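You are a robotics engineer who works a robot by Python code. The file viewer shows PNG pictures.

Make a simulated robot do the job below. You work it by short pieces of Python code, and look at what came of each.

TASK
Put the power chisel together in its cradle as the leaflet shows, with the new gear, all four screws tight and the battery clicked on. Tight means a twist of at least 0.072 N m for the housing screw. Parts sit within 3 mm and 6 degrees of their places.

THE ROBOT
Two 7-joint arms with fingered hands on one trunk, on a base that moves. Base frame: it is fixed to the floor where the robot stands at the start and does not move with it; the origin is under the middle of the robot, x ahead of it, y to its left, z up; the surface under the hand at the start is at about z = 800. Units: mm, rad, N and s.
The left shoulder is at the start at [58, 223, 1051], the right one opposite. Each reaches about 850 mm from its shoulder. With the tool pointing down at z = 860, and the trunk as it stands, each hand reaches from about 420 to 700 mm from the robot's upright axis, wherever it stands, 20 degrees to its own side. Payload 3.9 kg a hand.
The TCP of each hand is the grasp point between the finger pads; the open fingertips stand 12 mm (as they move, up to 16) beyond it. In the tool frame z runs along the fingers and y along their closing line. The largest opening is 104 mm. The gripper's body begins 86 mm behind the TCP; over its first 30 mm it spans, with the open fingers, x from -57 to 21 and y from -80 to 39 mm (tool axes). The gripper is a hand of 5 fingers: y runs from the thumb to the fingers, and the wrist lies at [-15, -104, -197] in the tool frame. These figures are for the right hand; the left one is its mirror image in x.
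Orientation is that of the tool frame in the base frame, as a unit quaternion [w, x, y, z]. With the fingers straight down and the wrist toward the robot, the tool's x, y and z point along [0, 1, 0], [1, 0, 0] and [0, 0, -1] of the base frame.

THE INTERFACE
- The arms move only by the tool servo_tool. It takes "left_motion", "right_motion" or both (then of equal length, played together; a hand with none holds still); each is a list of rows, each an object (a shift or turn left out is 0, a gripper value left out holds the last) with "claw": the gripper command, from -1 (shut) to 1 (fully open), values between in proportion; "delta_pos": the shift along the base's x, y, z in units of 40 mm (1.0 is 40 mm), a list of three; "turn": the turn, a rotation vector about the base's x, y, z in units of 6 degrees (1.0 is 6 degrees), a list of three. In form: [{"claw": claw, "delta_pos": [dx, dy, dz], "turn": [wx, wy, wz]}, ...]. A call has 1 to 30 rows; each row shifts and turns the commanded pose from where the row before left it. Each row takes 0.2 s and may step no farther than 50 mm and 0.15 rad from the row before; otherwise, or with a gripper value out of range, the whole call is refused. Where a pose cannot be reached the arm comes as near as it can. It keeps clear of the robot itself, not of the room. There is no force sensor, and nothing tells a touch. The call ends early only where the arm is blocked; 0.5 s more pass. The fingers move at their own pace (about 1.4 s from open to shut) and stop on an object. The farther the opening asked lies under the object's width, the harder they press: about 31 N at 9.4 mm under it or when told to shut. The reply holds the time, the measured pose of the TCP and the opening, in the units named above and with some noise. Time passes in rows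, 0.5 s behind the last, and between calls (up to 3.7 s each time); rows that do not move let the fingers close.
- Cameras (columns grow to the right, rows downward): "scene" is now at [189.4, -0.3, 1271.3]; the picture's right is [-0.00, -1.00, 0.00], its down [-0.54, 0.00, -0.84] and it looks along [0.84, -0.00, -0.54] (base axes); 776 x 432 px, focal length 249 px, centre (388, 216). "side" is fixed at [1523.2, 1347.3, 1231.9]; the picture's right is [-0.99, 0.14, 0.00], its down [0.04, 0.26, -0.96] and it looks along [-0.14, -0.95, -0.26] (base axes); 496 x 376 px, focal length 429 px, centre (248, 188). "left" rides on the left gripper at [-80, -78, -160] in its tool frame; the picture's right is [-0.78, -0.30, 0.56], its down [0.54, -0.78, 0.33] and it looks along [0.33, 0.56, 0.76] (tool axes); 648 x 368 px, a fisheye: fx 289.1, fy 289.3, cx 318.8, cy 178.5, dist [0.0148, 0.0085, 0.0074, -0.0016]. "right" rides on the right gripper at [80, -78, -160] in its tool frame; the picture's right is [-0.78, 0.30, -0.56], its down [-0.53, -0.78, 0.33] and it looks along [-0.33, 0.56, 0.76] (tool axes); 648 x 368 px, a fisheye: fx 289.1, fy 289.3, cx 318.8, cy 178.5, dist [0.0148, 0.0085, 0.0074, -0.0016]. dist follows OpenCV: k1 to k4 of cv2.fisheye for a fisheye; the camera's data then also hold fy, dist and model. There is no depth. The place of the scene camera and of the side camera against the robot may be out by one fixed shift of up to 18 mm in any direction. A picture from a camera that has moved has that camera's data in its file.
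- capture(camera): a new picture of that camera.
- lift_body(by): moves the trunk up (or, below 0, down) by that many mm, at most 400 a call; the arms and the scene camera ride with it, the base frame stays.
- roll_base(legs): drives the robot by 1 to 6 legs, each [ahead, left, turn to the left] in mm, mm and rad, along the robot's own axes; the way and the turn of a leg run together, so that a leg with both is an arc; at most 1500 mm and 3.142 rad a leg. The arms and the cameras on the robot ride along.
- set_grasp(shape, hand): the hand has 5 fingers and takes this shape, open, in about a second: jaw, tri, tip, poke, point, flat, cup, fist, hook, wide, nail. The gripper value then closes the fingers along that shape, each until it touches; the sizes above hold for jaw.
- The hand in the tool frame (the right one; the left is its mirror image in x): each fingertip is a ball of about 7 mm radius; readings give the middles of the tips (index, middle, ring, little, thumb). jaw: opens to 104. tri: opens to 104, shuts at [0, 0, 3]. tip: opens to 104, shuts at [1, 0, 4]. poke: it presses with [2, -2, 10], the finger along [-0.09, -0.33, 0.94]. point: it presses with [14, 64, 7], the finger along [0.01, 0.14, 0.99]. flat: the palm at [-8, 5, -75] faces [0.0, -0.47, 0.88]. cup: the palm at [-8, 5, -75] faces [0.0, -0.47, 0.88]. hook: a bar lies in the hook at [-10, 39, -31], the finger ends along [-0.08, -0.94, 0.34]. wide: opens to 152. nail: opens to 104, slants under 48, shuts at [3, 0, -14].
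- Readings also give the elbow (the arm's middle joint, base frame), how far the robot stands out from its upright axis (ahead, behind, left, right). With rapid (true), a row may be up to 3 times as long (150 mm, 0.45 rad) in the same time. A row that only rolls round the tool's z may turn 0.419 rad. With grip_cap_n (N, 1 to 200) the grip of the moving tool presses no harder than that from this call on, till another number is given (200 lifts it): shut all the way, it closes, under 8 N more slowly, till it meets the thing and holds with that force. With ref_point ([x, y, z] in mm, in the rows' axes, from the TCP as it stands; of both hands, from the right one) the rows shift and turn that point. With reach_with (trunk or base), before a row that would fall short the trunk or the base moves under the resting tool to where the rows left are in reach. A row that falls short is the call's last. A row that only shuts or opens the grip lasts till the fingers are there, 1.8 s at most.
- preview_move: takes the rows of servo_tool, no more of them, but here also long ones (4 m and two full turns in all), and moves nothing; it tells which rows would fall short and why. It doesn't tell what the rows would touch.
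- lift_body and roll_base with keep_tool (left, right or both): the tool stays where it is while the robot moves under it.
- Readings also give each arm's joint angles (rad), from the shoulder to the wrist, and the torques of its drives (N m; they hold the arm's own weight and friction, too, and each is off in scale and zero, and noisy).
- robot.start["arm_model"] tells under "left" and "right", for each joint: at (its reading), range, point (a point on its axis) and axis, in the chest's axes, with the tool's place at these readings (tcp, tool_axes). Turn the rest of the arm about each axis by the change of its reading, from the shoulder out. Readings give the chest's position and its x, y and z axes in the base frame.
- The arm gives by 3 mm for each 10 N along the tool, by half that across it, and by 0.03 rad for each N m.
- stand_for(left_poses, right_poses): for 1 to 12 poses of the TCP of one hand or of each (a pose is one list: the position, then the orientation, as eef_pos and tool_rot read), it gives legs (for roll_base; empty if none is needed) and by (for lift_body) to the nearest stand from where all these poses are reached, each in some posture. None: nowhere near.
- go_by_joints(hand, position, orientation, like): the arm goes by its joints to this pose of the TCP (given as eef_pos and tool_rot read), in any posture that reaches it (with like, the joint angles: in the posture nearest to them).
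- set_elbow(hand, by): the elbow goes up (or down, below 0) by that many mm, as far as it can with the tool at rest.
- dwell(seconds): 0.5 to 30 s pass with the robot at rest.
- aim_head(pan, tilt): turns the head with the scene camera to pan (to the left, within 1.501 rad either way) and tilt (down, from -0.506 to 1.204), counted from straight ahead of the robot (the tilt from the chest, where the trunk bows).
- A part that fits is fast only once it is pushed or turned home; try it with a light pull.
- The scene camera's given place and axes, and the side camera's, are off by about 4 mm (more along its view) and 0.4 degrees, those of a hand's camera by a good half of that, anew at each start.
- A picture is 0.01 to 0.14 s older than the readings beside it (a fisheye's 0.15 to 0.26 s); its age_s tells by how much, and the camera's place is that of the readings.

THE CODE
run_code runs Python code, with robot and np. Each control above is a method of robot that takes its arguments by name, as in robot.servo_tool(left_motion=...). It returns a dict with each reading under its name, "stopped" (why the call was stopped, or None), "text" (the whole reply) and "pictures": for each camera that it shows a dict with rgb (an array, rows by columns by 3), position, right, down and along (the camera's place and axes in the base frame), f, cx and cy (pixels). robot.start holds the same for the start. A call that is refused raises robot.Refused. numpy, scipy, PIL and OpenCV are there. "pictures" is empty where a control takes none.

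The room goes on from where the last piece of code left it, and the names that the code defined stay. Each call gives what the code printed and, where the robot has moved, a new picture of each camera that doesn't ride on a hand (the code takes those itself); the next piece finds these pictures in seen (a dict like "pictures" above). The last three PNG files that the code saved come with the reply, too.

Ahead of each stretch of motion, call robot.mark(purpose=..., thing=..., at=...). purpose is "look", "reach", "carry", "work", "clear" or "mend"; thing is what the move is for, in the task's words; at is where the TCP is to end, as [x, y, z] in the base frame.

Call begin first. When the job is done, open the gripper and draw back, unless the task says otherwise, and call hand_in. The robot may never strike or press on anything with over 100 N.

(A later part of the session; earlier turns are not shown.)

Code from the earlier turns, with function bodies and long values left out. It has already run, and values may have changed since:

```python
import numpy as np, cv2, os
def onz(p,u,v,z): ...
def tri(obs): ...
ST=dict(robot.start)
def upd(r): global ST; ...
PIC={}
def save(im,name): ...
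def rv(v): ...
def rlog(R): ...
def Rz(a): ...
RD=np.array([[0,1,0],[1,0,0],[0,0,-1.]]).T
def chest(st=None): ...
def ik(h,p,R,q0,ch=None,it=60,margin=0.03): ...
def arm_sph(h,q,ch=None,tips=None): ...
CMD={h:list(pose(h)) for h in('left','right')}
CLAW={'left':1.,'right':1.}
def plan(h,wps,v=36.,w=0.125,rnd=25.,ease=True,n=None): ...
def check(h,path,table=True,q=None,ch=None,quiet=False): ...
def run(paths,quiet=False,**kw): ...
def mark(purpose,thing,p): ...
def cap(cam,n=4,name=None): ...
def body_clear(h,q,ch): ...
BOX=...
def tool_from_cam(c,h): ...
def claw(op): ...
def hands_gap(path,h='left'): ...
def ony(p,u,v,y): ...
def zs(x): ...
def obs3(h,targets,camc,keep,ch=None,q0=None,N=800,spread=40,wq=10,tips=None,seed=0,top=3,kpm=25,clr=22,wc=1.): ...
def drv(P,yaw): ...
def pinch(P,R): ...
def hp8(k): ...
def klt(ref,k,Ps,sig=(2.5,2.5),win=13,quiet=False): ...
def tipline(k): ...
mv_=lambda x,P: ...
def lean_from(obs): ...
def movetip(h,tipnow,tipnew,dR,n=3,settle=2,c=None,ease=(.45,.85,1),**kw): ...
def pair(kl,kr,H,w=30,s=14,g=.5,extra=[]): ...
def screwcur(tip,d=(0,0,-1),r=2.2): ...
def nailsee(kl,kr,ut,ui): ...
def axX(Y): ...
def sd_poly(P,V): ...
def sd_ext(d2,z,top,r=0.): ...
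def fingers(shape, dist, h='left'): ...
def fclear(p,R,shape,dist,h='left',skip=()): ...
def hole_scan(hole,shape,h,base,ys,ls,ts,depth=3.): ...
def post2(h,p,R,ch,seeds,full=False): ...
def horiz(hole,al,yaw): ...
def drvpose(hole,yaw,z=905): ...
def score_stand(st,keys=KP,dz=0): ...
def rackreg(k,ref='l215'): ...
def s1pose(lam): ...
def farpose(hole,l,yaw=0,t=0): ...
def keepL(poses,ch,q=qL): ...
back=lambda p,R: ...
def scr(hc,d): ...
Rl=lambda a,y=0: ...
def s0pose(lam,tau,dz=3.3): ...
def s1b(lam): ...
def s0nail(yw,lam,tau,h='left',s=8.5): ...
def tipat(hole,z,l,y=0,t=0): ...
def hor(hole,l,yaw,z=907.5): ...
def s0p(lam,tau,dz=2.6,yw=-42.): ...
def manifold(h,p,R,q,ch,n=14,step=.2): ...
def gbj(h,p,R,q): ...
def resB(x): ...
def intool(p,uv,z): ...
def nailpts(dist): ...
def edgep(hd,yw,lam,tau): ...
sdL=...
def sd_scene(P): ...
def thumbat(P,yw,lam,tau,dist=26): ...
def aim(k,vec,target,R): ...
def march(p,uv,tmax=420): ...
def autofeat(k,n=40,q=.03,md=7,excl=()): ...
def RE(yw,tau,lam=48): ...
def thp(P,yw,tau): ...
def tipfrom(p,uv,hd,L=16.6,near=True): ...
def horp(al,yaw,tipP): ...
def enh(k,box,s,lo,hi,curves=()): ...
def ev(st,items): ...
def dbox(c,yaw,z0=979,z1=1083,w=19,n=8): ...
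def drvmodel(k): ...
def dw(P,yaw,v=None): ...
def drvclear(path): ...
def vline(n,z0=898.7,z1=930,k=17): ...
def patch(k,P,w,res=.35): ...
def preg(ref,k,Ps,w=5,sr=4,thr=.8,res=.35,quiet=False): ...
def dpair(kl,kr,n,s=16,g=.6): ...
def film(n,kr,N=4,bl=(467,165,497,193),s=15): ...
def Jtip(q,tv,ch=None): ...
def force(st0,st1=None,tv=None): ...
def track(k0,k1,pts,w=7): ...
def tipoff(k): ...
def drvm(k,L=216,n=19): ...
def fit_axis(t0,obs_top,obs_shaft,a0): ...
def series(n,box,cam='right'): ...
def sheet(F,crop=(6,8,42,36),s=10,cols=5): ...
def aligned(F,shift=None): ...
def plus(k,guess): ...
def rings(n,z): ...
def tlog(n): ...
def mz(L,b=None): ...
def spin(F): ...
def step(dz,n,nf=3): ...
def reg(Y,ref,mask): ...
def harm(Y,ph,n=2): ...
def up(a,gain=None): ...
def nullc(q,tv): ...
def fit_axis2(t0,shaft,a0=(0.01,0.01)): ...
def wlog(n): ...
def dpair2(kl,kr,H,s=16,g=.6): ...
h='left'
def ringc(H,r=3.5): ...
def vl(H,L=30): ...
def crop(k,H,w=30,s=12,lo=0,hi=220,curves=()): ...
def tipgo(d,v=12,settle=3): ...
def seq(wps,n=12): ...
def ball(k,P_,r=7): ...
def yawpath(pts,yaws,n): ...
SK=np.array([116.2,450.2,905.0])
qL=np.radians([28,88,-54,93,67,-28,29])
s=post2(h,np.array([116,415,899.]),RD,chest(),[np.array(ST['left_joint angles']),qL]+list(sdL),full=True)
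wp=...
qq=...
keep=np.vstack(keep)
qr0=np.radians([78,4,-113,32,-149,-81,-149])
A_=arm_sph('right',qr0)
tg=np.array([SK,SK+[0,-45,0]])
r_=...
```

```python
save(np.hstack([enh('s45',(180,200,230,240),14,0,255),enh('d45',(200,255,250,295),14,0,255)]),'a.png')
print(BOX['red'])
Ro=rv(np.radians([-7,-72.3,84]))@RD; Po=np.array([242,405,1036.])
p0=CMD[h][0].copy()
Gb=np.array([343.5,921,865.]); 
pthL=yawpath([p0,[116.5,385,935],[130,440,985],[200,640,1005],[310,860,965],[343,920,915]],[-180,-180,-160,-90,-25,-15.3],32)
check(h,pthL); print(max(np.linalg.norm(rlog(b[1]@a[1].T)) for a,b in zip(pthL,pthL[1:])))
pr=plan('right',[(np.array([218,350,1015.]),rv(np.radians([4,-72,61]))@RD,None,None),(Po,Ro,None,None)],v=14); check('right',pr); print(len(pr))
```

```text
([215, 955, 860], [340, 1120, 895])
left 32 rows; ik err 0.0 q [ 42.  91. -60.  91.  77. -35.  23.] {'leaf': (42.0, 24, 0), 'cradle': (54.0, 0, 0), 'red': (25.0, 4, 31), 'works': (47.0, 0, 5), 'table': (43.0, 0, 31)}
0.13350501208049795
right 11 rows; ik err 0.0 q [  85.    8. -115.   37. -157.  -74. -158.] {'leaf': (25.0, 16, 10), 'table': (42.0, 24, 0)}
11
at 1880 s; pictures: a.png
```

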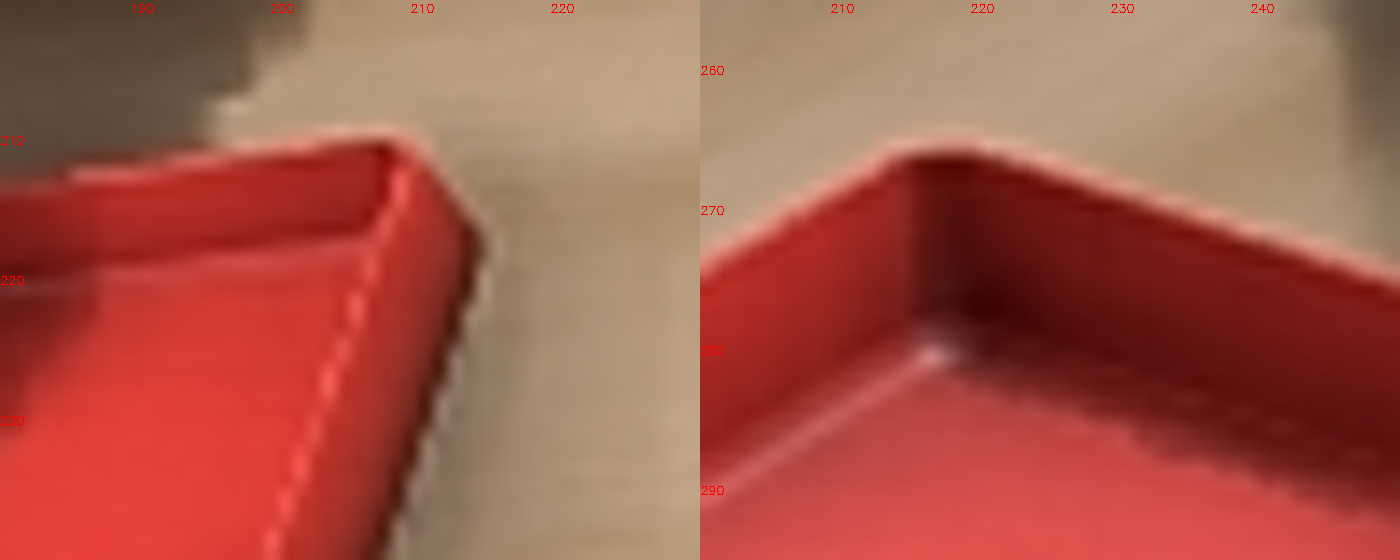

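```python
print(tri([(PIC['s45'],209,209.5),(PIC['d45'],217,264.8)]))
pthL=yawpath([p0,[116.5,385,935],[130,440,985],[200,640,1005],[305,850,970],[341,915,922]],[-180,-180,-160,-90,-25,-15.3],29)
print(max(np.linalg.norm(rlog(b[1]@a[1].T)) for a,b in zip(pthL,pthL[1:])))
pthL=[(a,b,-1+min(1,i/20)*0.6) for i,(a,b,c_) in enumerate(pthL)]
r0_=(CMD['right'][0].copy(),CMD['right'][1].copy(),CLAW['right'])
prr=[r0_]*15+list(pr)
mark('mend','chisel blade that fell on the table',[343,921,858])
run({h:pthL+[pthL[-1]],'right':prr},grip_cap_n=40)
upd(robot.set_grasp(shape='nail',hand='left')); CLAW[h]=1.0
cap('left',3,'l362'); cap('right',5,'r341')
save(cv2.resize(PIC['l362']['rgb'].astype(np.uint8),None,fx=2,fy=2),'a.png')
save(crop('r341',SK,w=40,s=10,lo=0,hi=150,curves=[np.array([SK])]),'b.png')
```

```text
(array([324.16, 982.86, 891.4 ]), [array([-0.1, -0.2]), array([0.1, 0.2])])
0.14603735197829879
left at [340.74 916.4  922.2 ] rot [  0.14   0.32 -15.27] err [-0.26  1.4   0.2 ] [0.18, 0.29, 0.03] open 29.7 q [ 50.  92. -67.  94.  75. -37.  25.] elbow [ -17. 1087. 1214.] t 1887.3
right at [ 243.1  404.7 1034.2] rot [ -6.82 -72.41  83.85] err [ 1.1 -0.3 -1.8] [0.22, 0.05, -0.01] open 0.3 q [  85.    9. -114.   38. -157.  -74. -158.] elbow [-131.  230. 1174.] t 1887.3
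at 1893 s; pictures: scene, side, a.png, b.png
```

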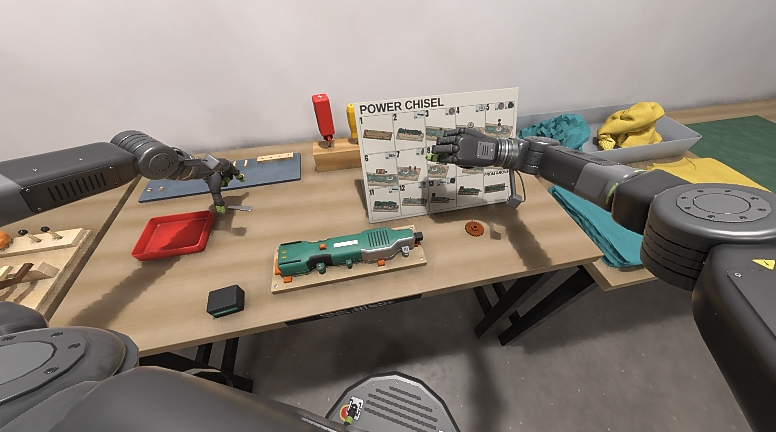

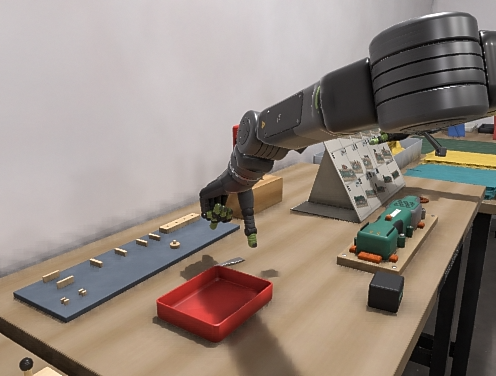

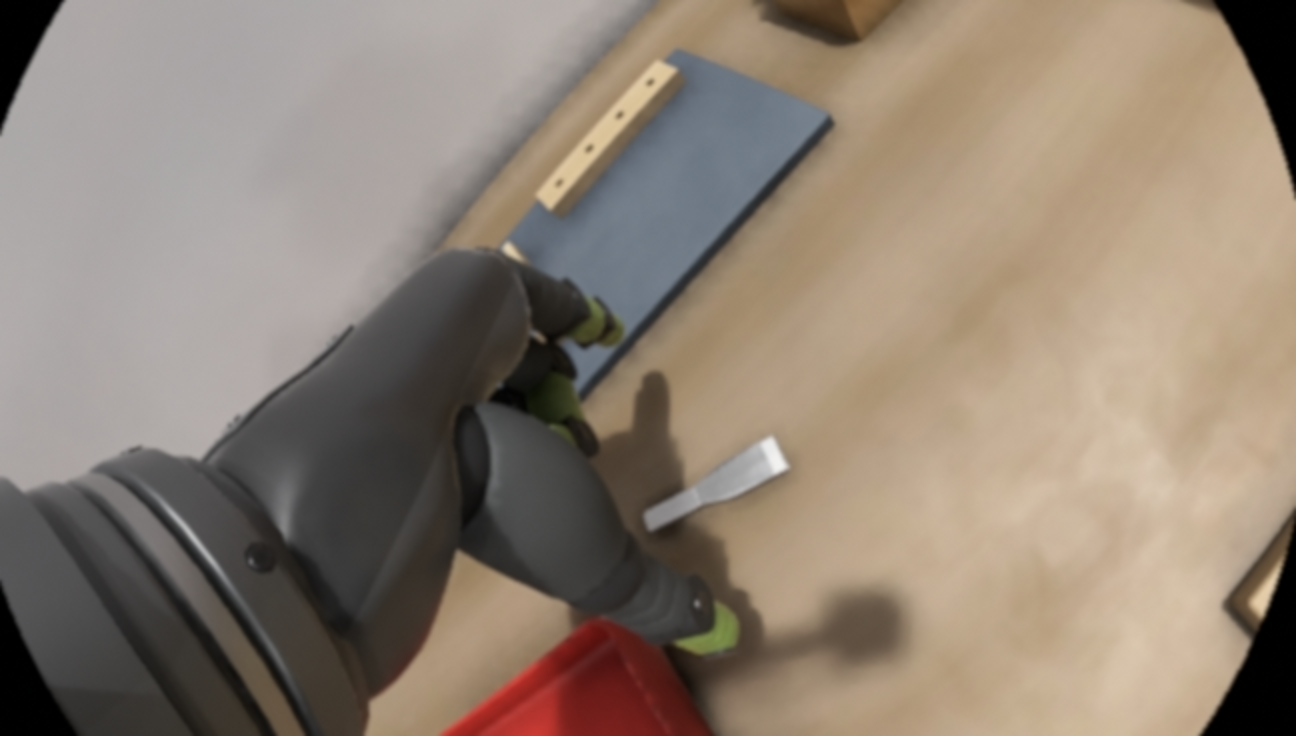

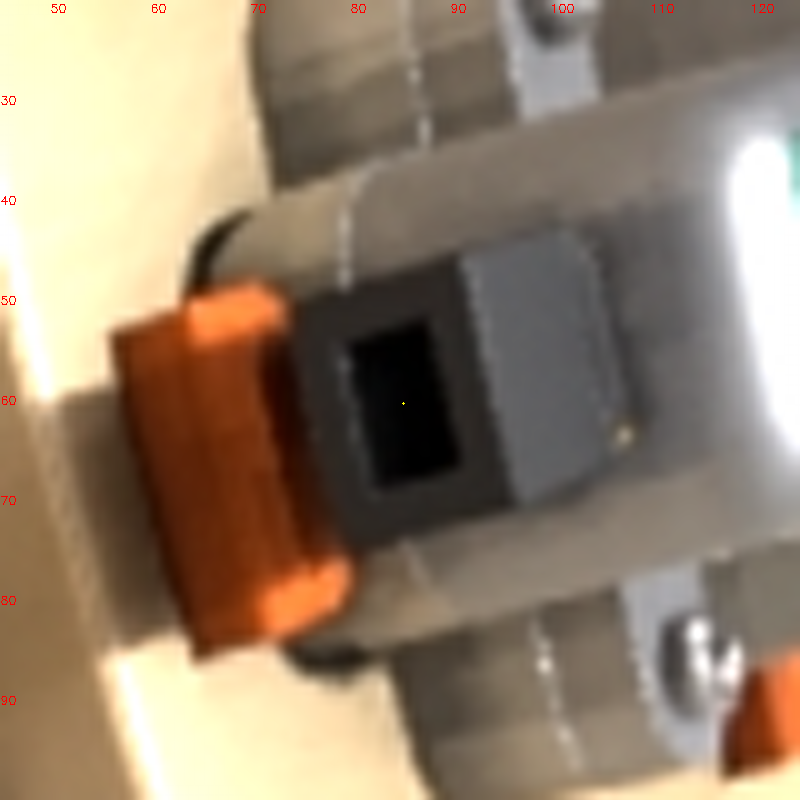

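```python
save(enh('l362',(312,205,402,275),14,90,255),'a.png')
```

```text
at 1893 s; pictures: a.png
```

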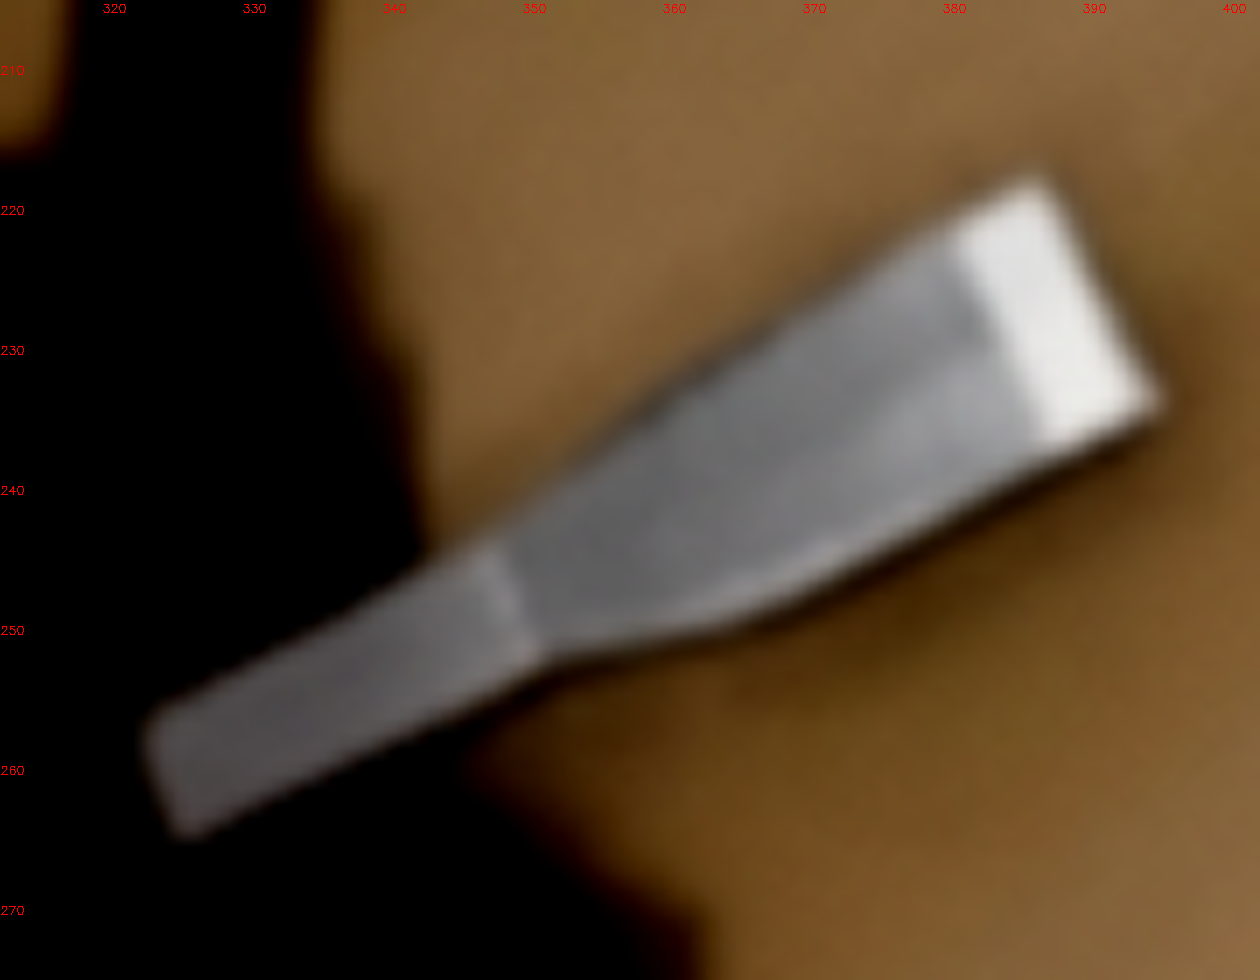

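```python
pic=PIC['l362']; pt,Rt=tool_from_cam(pic,'left'); offL=pt-CMD[h][0]; print(offL)
Q_=np.array([onz(pic,u,v,z) for u,v,z in [(386,216.5,862),(395,233.7,862),(321.5,256,864.5),(324.8,265.3,864.5),(346.5,243.3,864.5),(350.7,252,864.5)]]); print(Q_.round(1))
bt=Q_[:2].mean(0); be=Q_[2:4].mean(0); bd=be-bt; bd[2]=0; Lb=np.linalg.norm(bd); bd/=Lb; yawb=np.degrees(np.arctan2(bd[1],bd[0]))-90; print(Lb,yawb)
Rp=Rz(yawb)@RD
G=bt+bd*Lb*36/68.8
Pn=G-Rp@np.array([-2.7,-1.2,0])-offL; Pn[2]=874-offL[2]
pth=plan(h,[(Pn,Rp,claw(22),8)],v=8); print(len(pth))
run({h:pth+[pth[-1]]*2})
base=dict(ST); print(ST['left_fingertips'])
cap('left',3,'l363')
save(enh('l363',(285,180,395,275),11,40,255),'a.png')
```

```text
[ 0.1  -0.34 -0.14]
[[343.4 884.2 862. ]
 [327.  888.  862. ]
 [358.  950.2 864.5]
 [349.  952.4 864.5]
 [350.1 924.4 864.5]
 [341.4 926.  864.5]]
67.69001577701364 -15.68182201217897
8
left at [345.53 922.74 873.4 ] rot [  0.08   0.47 -15.74] err [-1.02 -0.11 -0.74] [0.14, 0.45, -0.06] open 20.9 q [ 46.  88. -69.  88.  74. -31.  23.] elbow [  -3. 1078. 1197.] t 1897.6
[[-3.1, 14.4, -15.8], [8.5, -3.4, -47.5], [25.5, -7.2, -55.8], [35.7, -9.5, -63.4], [-2.7, -16.4, -15.9]]
at 1899 s; pictures: scene, side, a.png
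```

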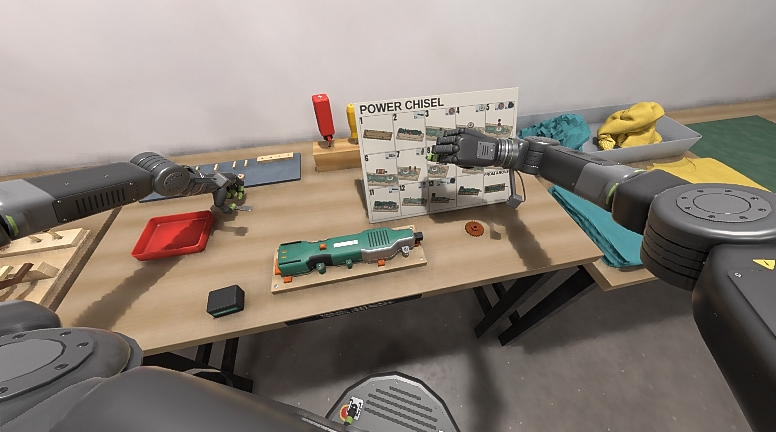

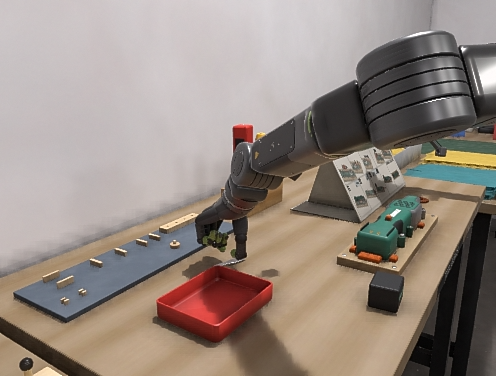

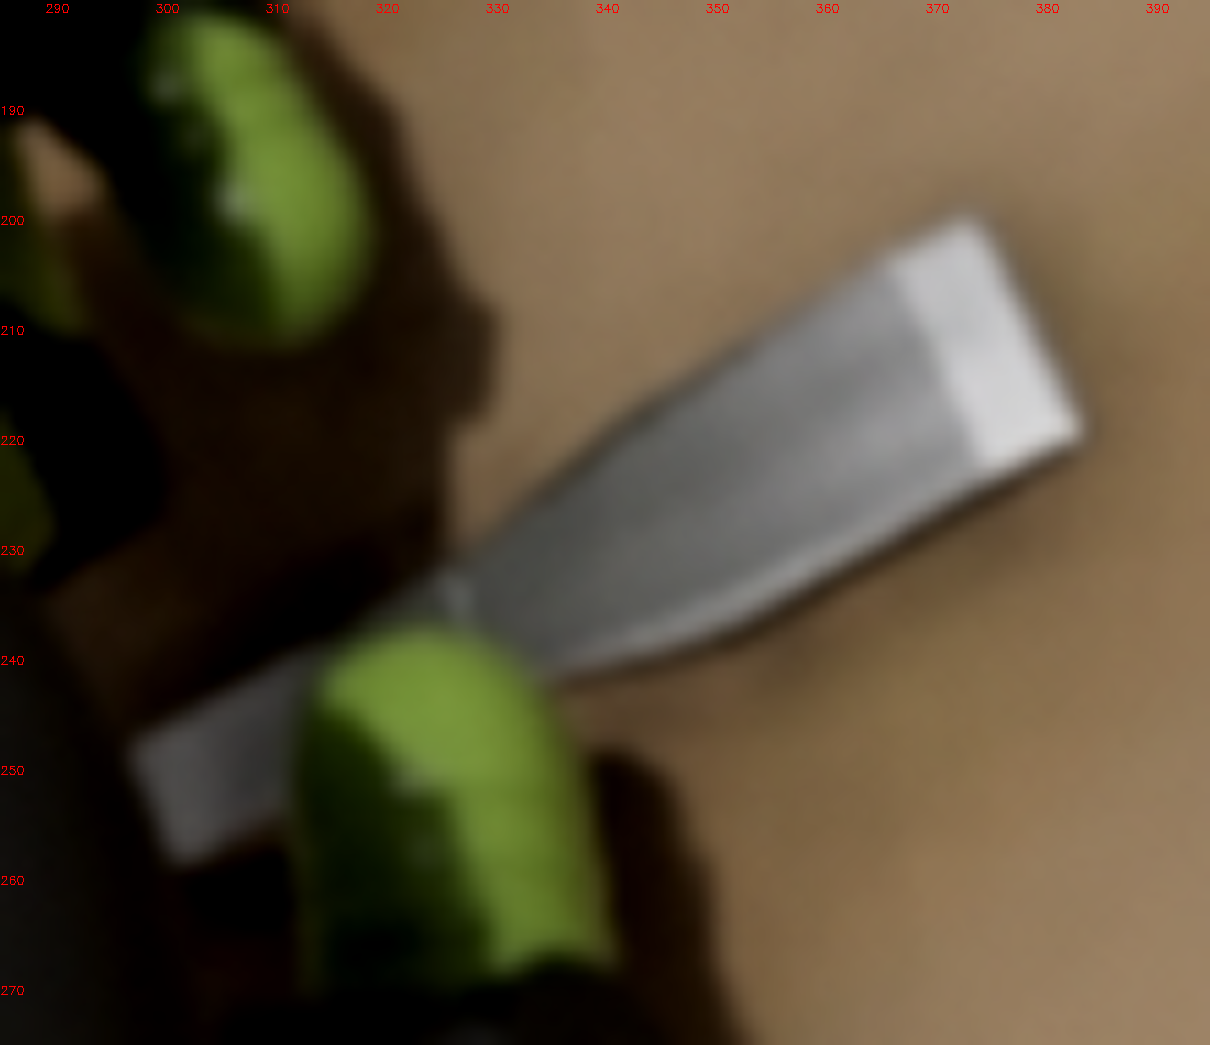

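```python
pic=PIC['l363']; pt,Rt=tool_from_cam(pic,'left'); print(pt)
Q_=np.array([(onz(pic,u,v,z)-pt)@Rt for u,v,z in [(373.3,198.8,862),(383.7,219.7,862),(296.3,247.7,864.5),(300.5,259.3,864.5),(325.5,231.3,864.5)]]); print(Q_.round(1))
tipx=Q_[:2,0].mean(); endx=Q_[2:4,0].mean(); f_=36.3/68.8
cx=tipx+(endx-tipx)*f_; cy=Q_[:2,1].mean()*(1-f_)+Q_[2:4,1].mean()*f_; print(cx,cy)
p0,R0=CMD[h][0].copy(),CMD[h][1].copy(); c=CLAW[h]
sh=R0@np.array([cx+2.7,cy+1.0,0]); print(sh)
dz=854.5-pt[2]
run({h:[(p0+sh*0.7+[0,0,dz*0.3],R0,c),(p0+sh+[0,0,dz*0.6],R0,c),(p0+sh+[0,0,dz*0.85],R0,c),(p0+sh+[0,0,dz],R0,c)]})
print(force(base,tv=np.array([-2.5,0,-5.]))[0])
cap('left',2,'l364')
save(enh('l364',(280,170,390,265),11,40,255),'a.png')
```

```text
[346.12 922.85 874.97]
[[-37.2   7.3  12.9]
 [-37.5  -9.6  13.1]
 [ 30.9   4.1  10.4]
 [ 30.3  -5.7  10.5]
 [  3.4   3.7  10.4]]
-1.5018566655584351 -0.9621961471527947
[0.36 1.14 0.  ]
left at [346.83 923.38 853.7 ] rot [ -0.02   0.51 -15.74] err [-0.07 -0.61  0.03] [0.05, 0.51, -0.06] open 22.1 q [ 44.  87. -70.  86.  74. -28.  24.] elbow [   1. 1073. 1193.] t 1902.5
[-1.   0.1  1.4]
at 1904 s; pictures: scene, side, a.png
```

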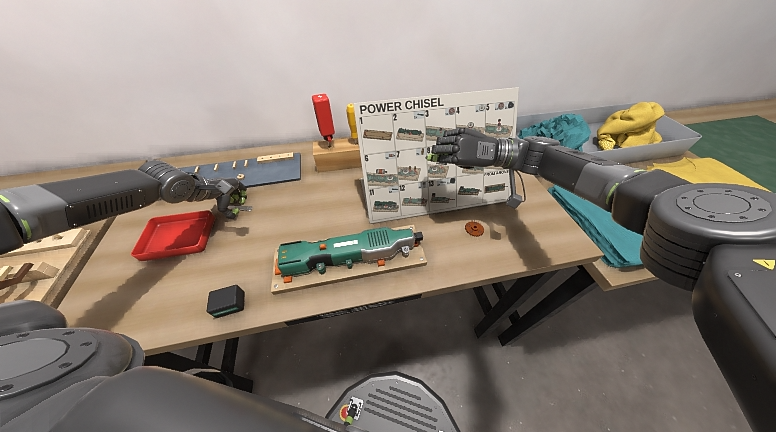

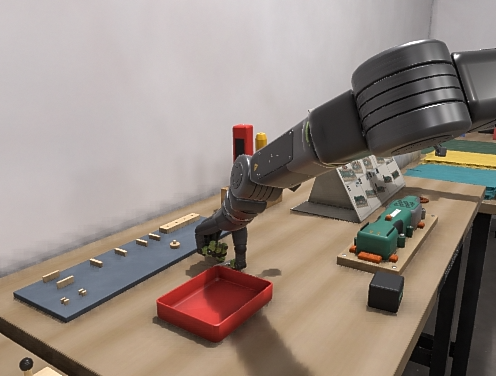

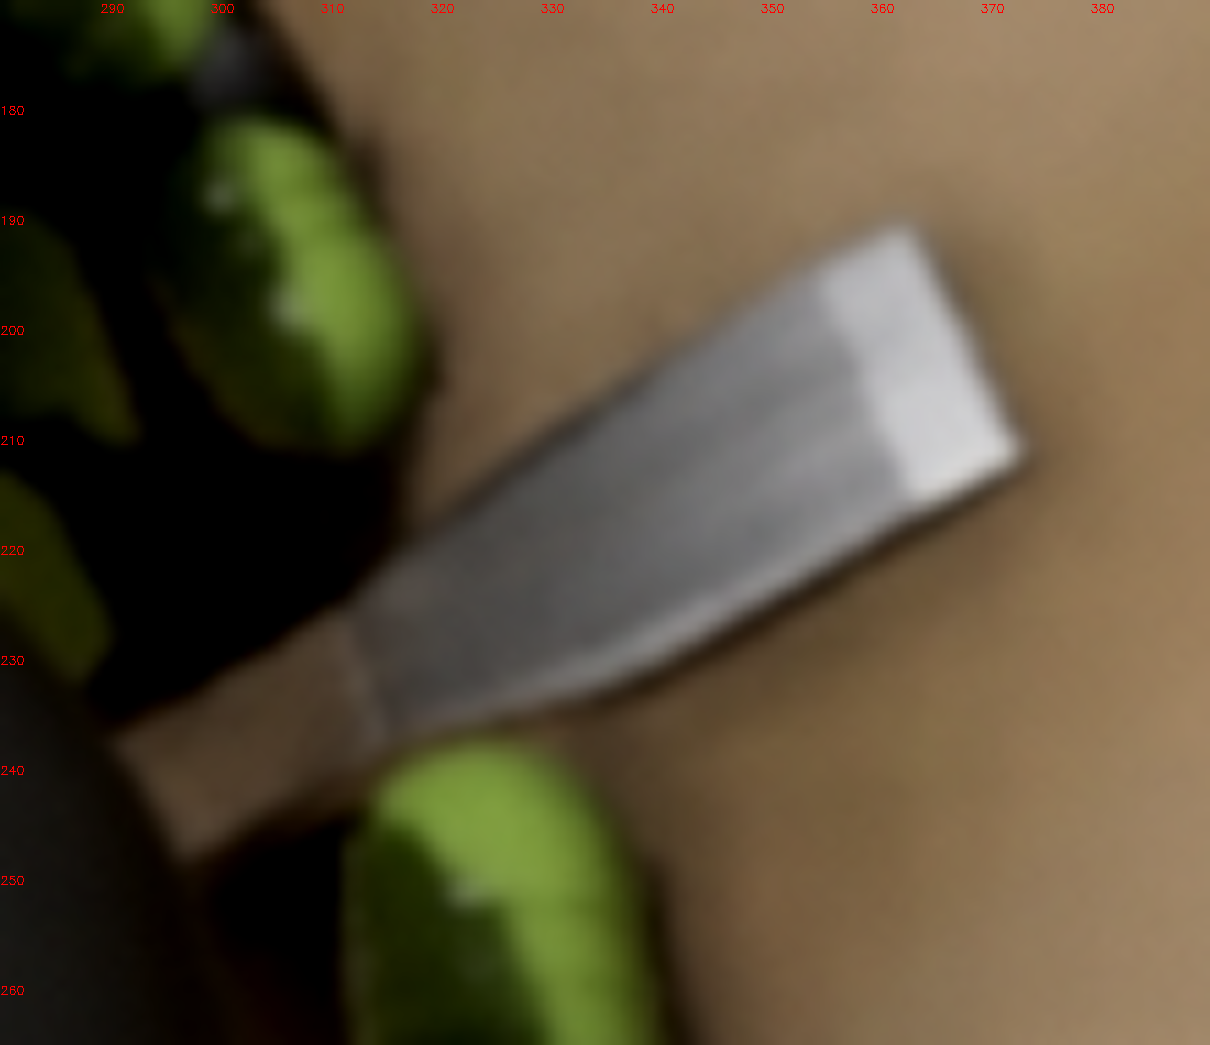

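```python
print([np.round(intool(PIC['l364'],uv,z),1).tolist() for uv,z in [((362.3,189.7),-5.5),((373,211.3),-5.5),((311,224.5),-8.3),((315,237),-8.3)]])
p0,R0=CMD[h][0].copy(),CMD[h][1].copy()
run({h:[(p0+[0,0,-1.8],R0,c)]},quiet=True)
fz=force(base,tv=np.array([-2.5,0,-5.]))[0]; print(fz)
if fz[2]<2.2:
    run({h:[(p0+[0,0,-3.3],R0,c)]},quiet=True); print(force(base,tv=np.array([-2.5,0,-5.]))[0])
p1=CMD[h][0].copy()
run({h:[(p1,R0,-1)]},grip_cap_n=5)
run({h:[(p1+[0,0,z],R0,-1) for z in (6,13,20)]})
print(ST['left_fingertips'])
ims=[]
for i in range(4):
    cap('left',1,'l365_%d'%i); ims.append(enh('l365_%d'%i,(280,175,385,260),7,40,255))
    cap('side',1,'d56_%d'%i)
save(np.vstack([np.hstack(ims[:2]),np.hstack(ims[2:])]),'a.png')
save(np.hstack([enh('d56_%d'%i,(205,235,255,270),12,0,255) for i in (0,3)]),'b.png')
```

```text
[[-37.9, 7.5, -5.5], [-38.3, -8.9, -5.5], [2.5, 4.2, -8.3], [2.6, -5.1, -8.3]]
[-0.9  0.7  2.7]
left at [347.64 923.98 853.9 ] rot [ -0.07   0.41 -15.63] err [ 0.74 -0.02  2.03] [-0.01, 0.41, 0.05] open 9.4 q [ 44.  87. -70.  86.  74. -28.  24.] elbow [   1. 1072. 1191.] t 1907.7
left at [345.9  923.21 871.8 ] rot [  0.19   0.42 -15.63] err [-1.   -0.78 -0.07] [0.24, 0.39, 0.05] open 6.7 q [ 45.  88. -69.  88.  74. -30.  23.] elbow [  -1. 1078. 1197.] t 1909.1
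[[-3.7, 8.7, -14.9], [8.2, -3.8, -53.4], [24.4, -5.6, -60.5], [36.7, -7.2, -67.5], [-3.0, -12.6, -15.4]]
at 1914 s; pictures: scene, side, a.png, b.png
```

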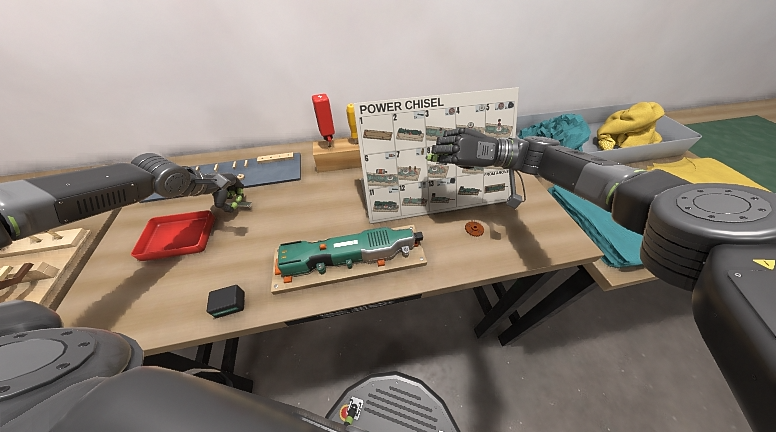

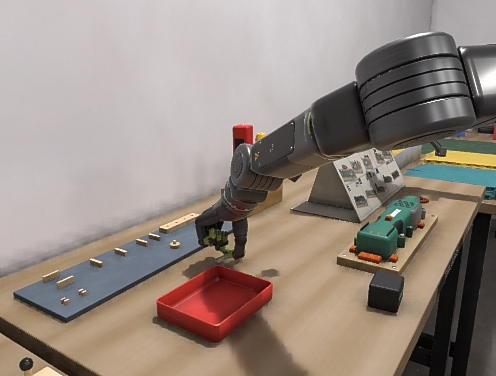

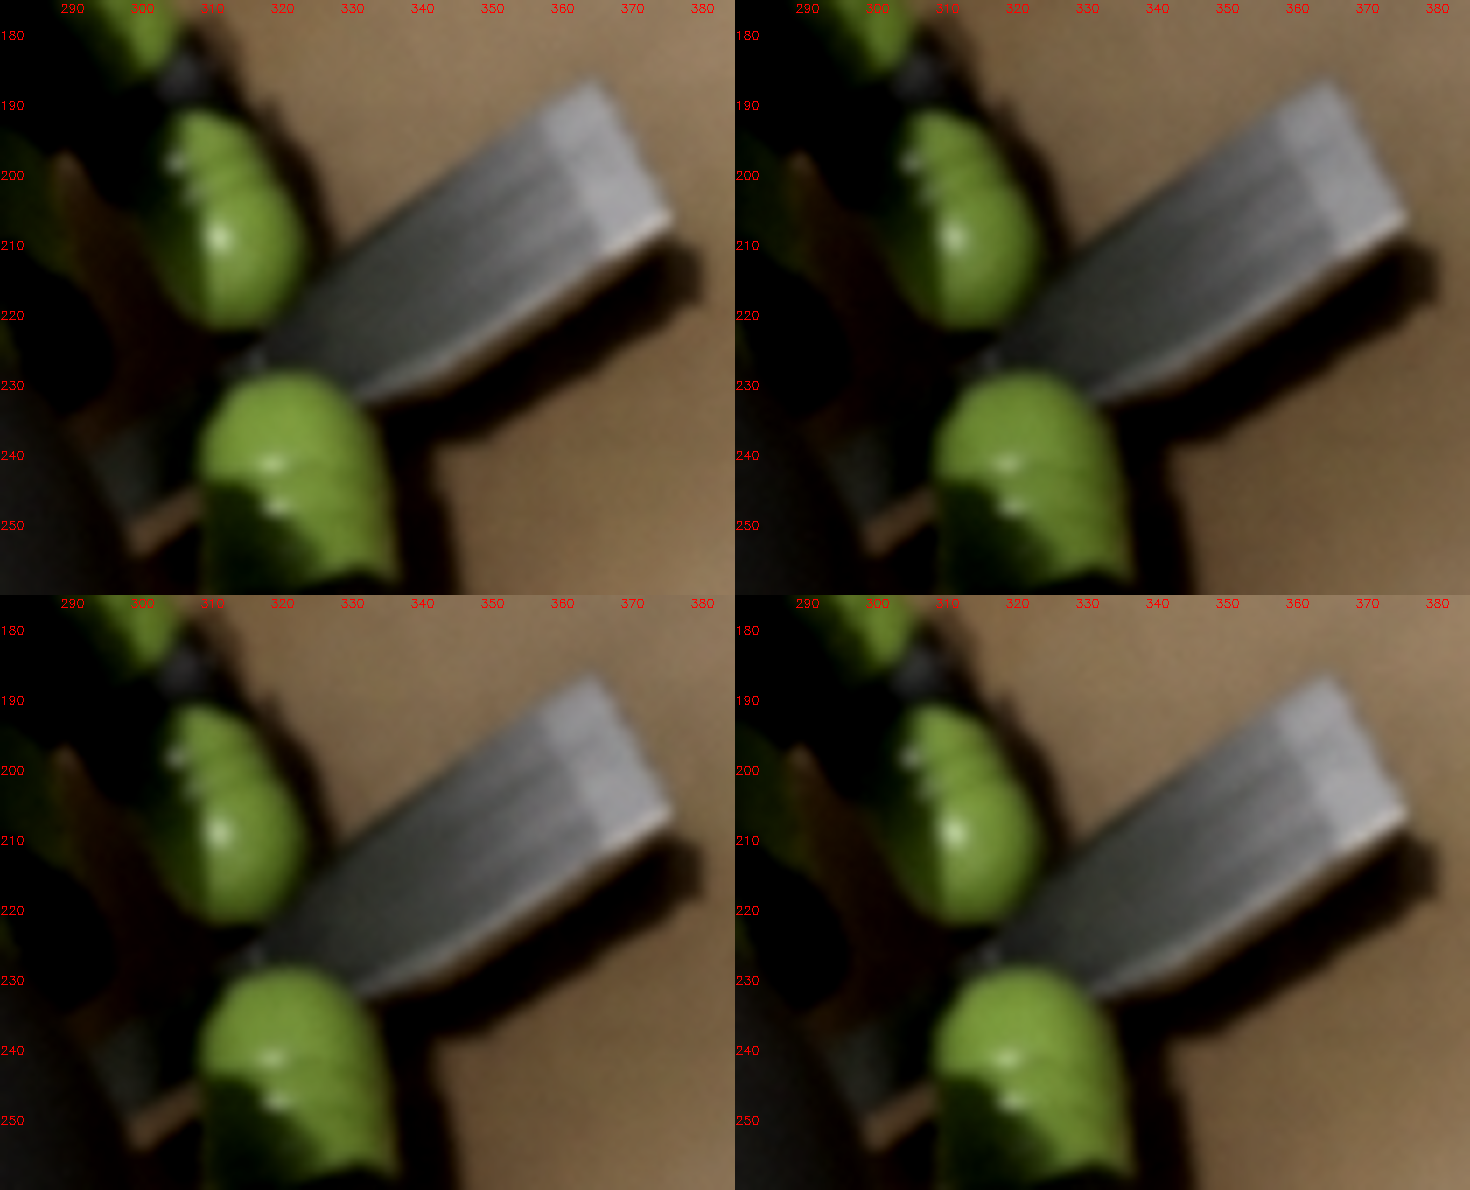

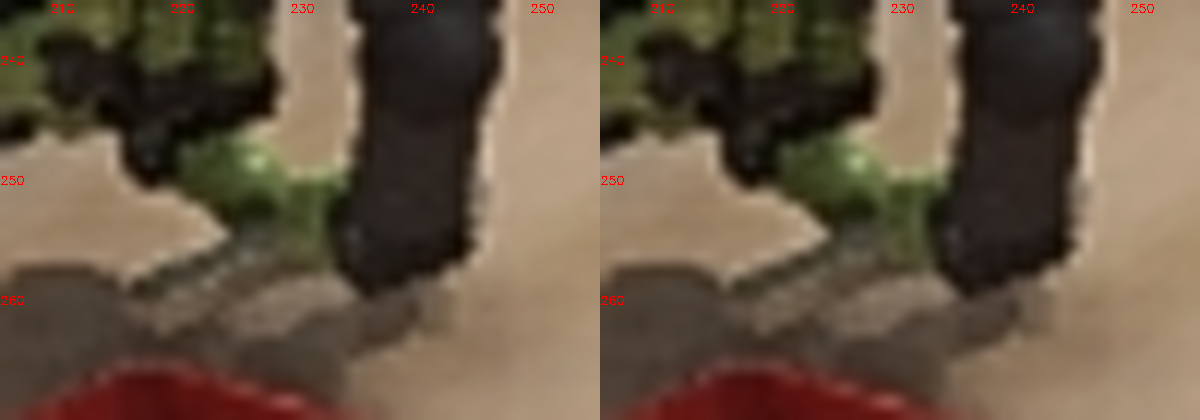

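```python
p0=CMD[h][0].copy()
Ri=Rz(-6)@RD
BE=np.array([30,-5,-6.])
Ppre=SK+[0,-11,0]-Ri@BE
pth=yawpath([p0,[335,890,925],[250,700,965],[150,470,965],[122,408,935],Ppre],[-15.7,-15,-12,-7,-6,-6],26)
print(max(np.linalg.norm(b[0]-a[0]) for a,b in zip(pth,pth[1:])))
qq=check(h,pth); g_=hands_gap(pth,h); print(g_)
print([np.round(p_+R_@BE).tolist() for p_,R_,c_ in pth[-8:]])
if g_>15:
    mark('carry','chisel blade to the socket in the ram',Ppre)
    run({h:pth+[pth[-1]]*3})
    cap('left',2,'l366'); cap('right',3,'r342')
    save(enh('l366',(280,170,390,265),10,20,255),'a.png')
    save(enh('r342',(0,20,120,120),11,0,200,[np.array([SK])]),'b.png')
```

```text
33.868240994343125
left 26 rows; ik err 0.0 q [  61.   15.  -77.  100.   25. -105.   94.] {'leaf': (45.0, 2, 14), 'cradle': (40.0, 16, 25), 'red': (25.0, 17, 0), 'works': (35.0, 12, 25), 'table': (26.0, 0, 0)}
27
[[166.0, 539.0, 971.0], [155.0, 514.0, 971.0], [144.0, 489.0, 970.0], [131.0, 459.0, 961.0], [122.0, 439.0, 945.0], [118.0, 438.0, 929.0], [117.0, 439.0, 914.0], [116.0, 439.0, 905.0]]
left at [117.68 408.23 899.7 ] rot [-0.21  0.09 -5.7 ] err [-0.36 -0.62  0.7 ] [-0.2, 0.1, 0.3] open 6.8 q [  64.   16.  -80.  101.   28. -104.   98.] elbow [ 102.  726. 1071.] t 1920.9
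at 1924 s; pictures: scene, side, a.png, b.png
```

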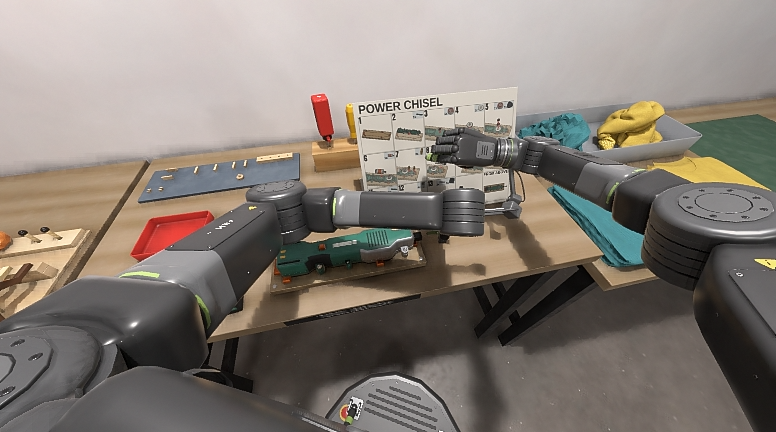

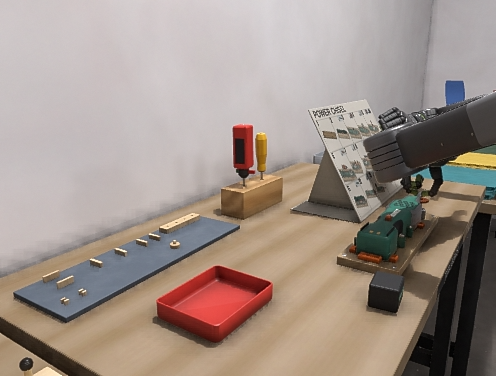

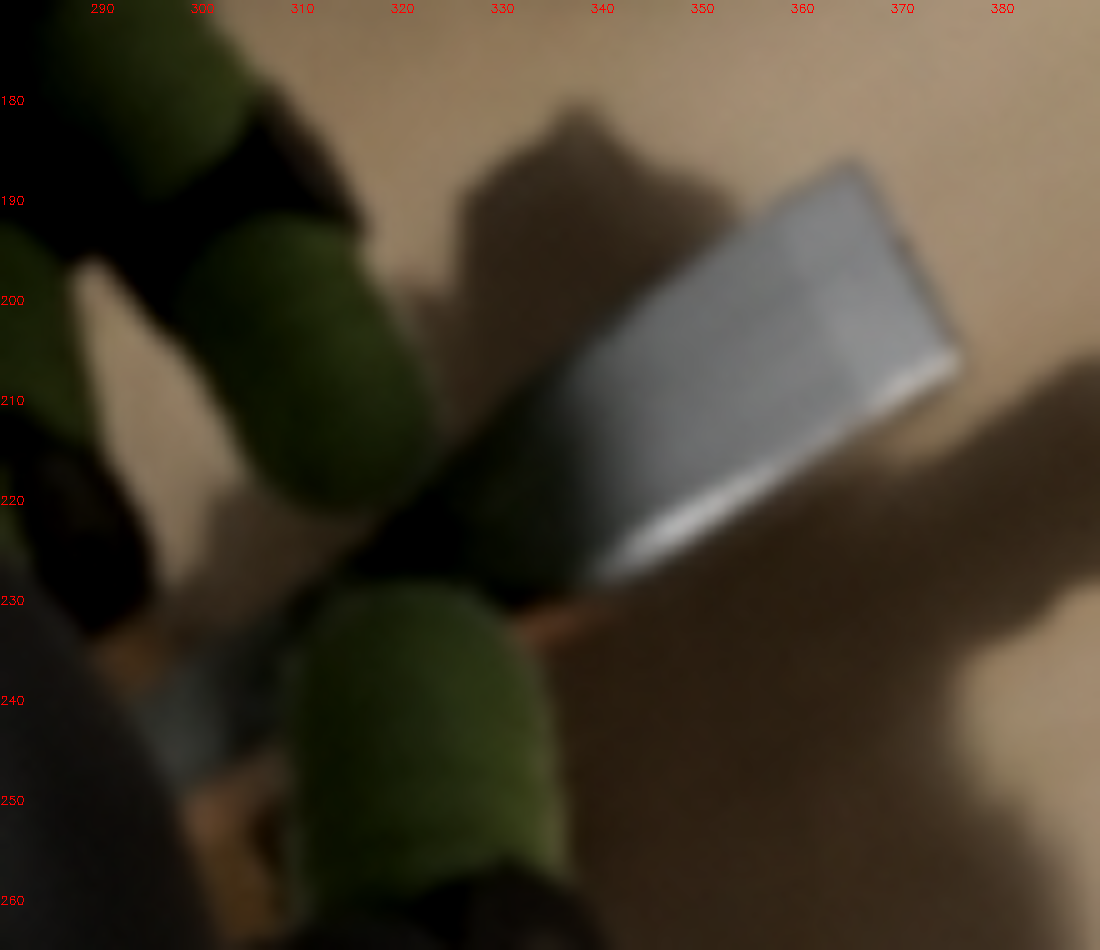

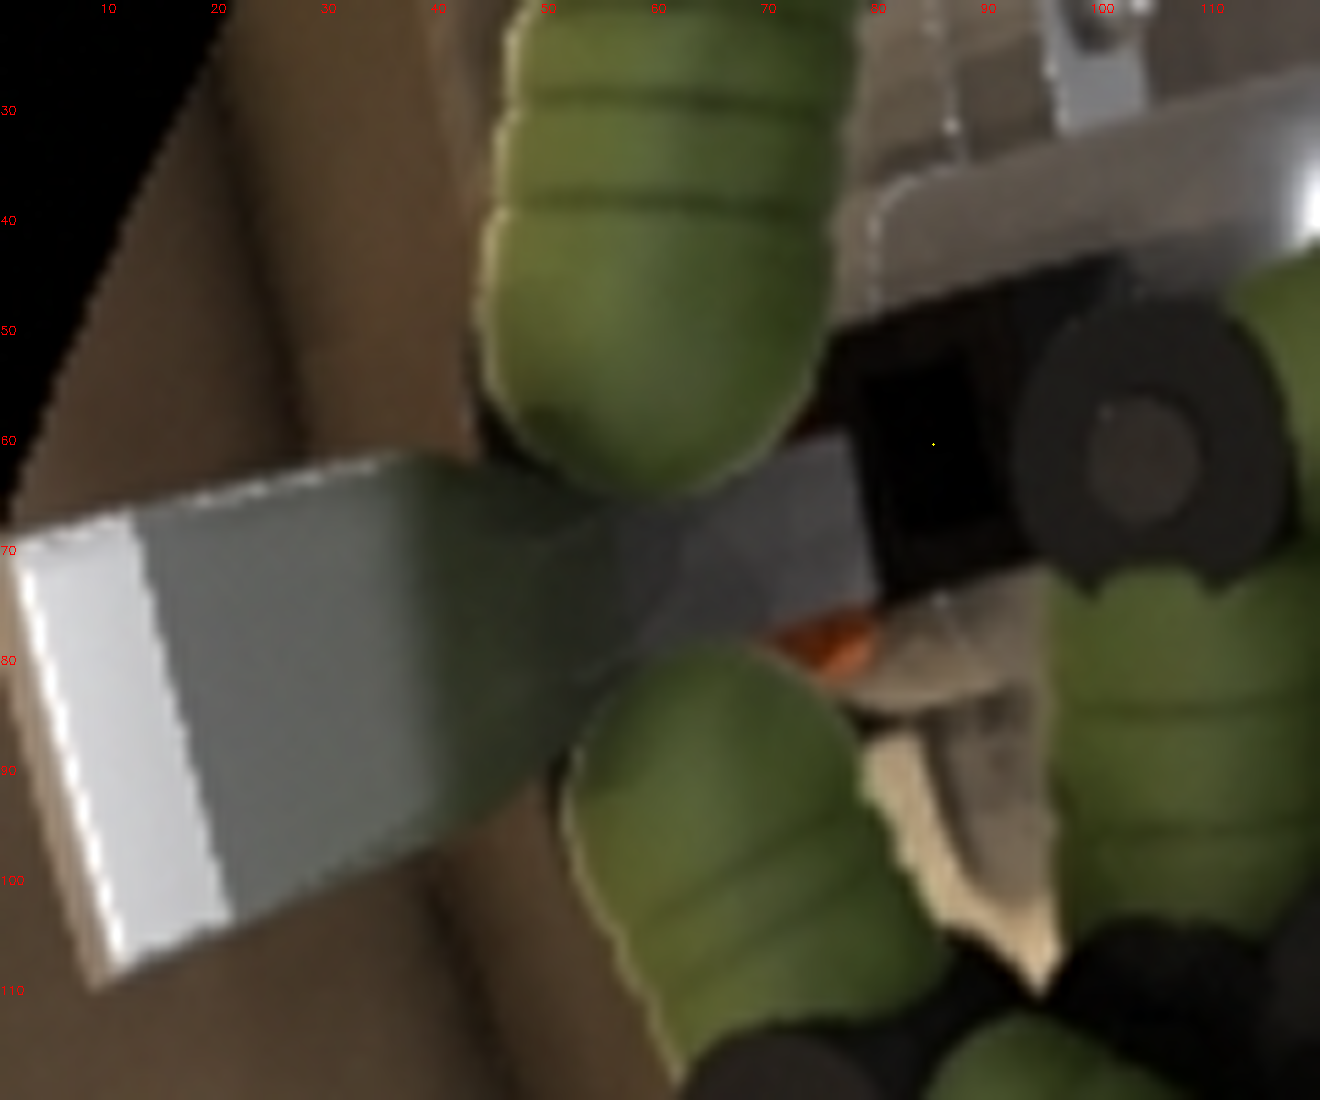

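```python
cap('scene',4,'s47')
save(np.hstack([enh('s47',(400,220,460,260),12,0,200,[np.array([SK])]),cv2.resize(PIC['l366']['rgb'].astype(np.uint8),(845,480))]),'a.png')
save(enh('r342',(60,40,105,85),22,0,80),'b.png')
pt,Rt=tool_from_cam(PIC['l366'],'left'); print(pt,pt-CMD[h][0])
print(tri([(PIC['l366'],365.3,185.5),(PIC['r342'],11.5,108)]),tri([(PIC['l366'],376,205.5),(PIC['r342'],1,69.5)]))
print([np.round(ony(PIC['r342'],u,v,450.2),1).tolist() for u,v in [(78,54.3),(87.2,52),(90.3,66.5),(81.4,69.2)]])
for y in (438,440): print([np.round(ony(PIC['r342'],u,v,y),1).tolist() for u,v in [(77,59),(80.3,75)]])
```

```text
[119.6  408.73 900.3 ] [ 1.56 -0.11  1.3 ]
(array([122.54, 366.66, 908.64]), [array([0.2, 0.1]), array([0.3, 0.1])]) (array([107.13, 367.4 , 909.04]), [array([0.2, 0.1]), array([0.3, 0.2])])
[[111.1, 450.2, 901.1], [111.5, 450.2, 908.0], [121.0, 450.2, 907.9], [121.0, 450.2, 901.0]]
[[113.7, 438.0, 906.2], [123.6, 438.0, 905.7]]
[[113.7, 440.0, 905.1], [123.8, 440.0, 904.7]]
at 1928 s; pictures: a.png, b.png
```

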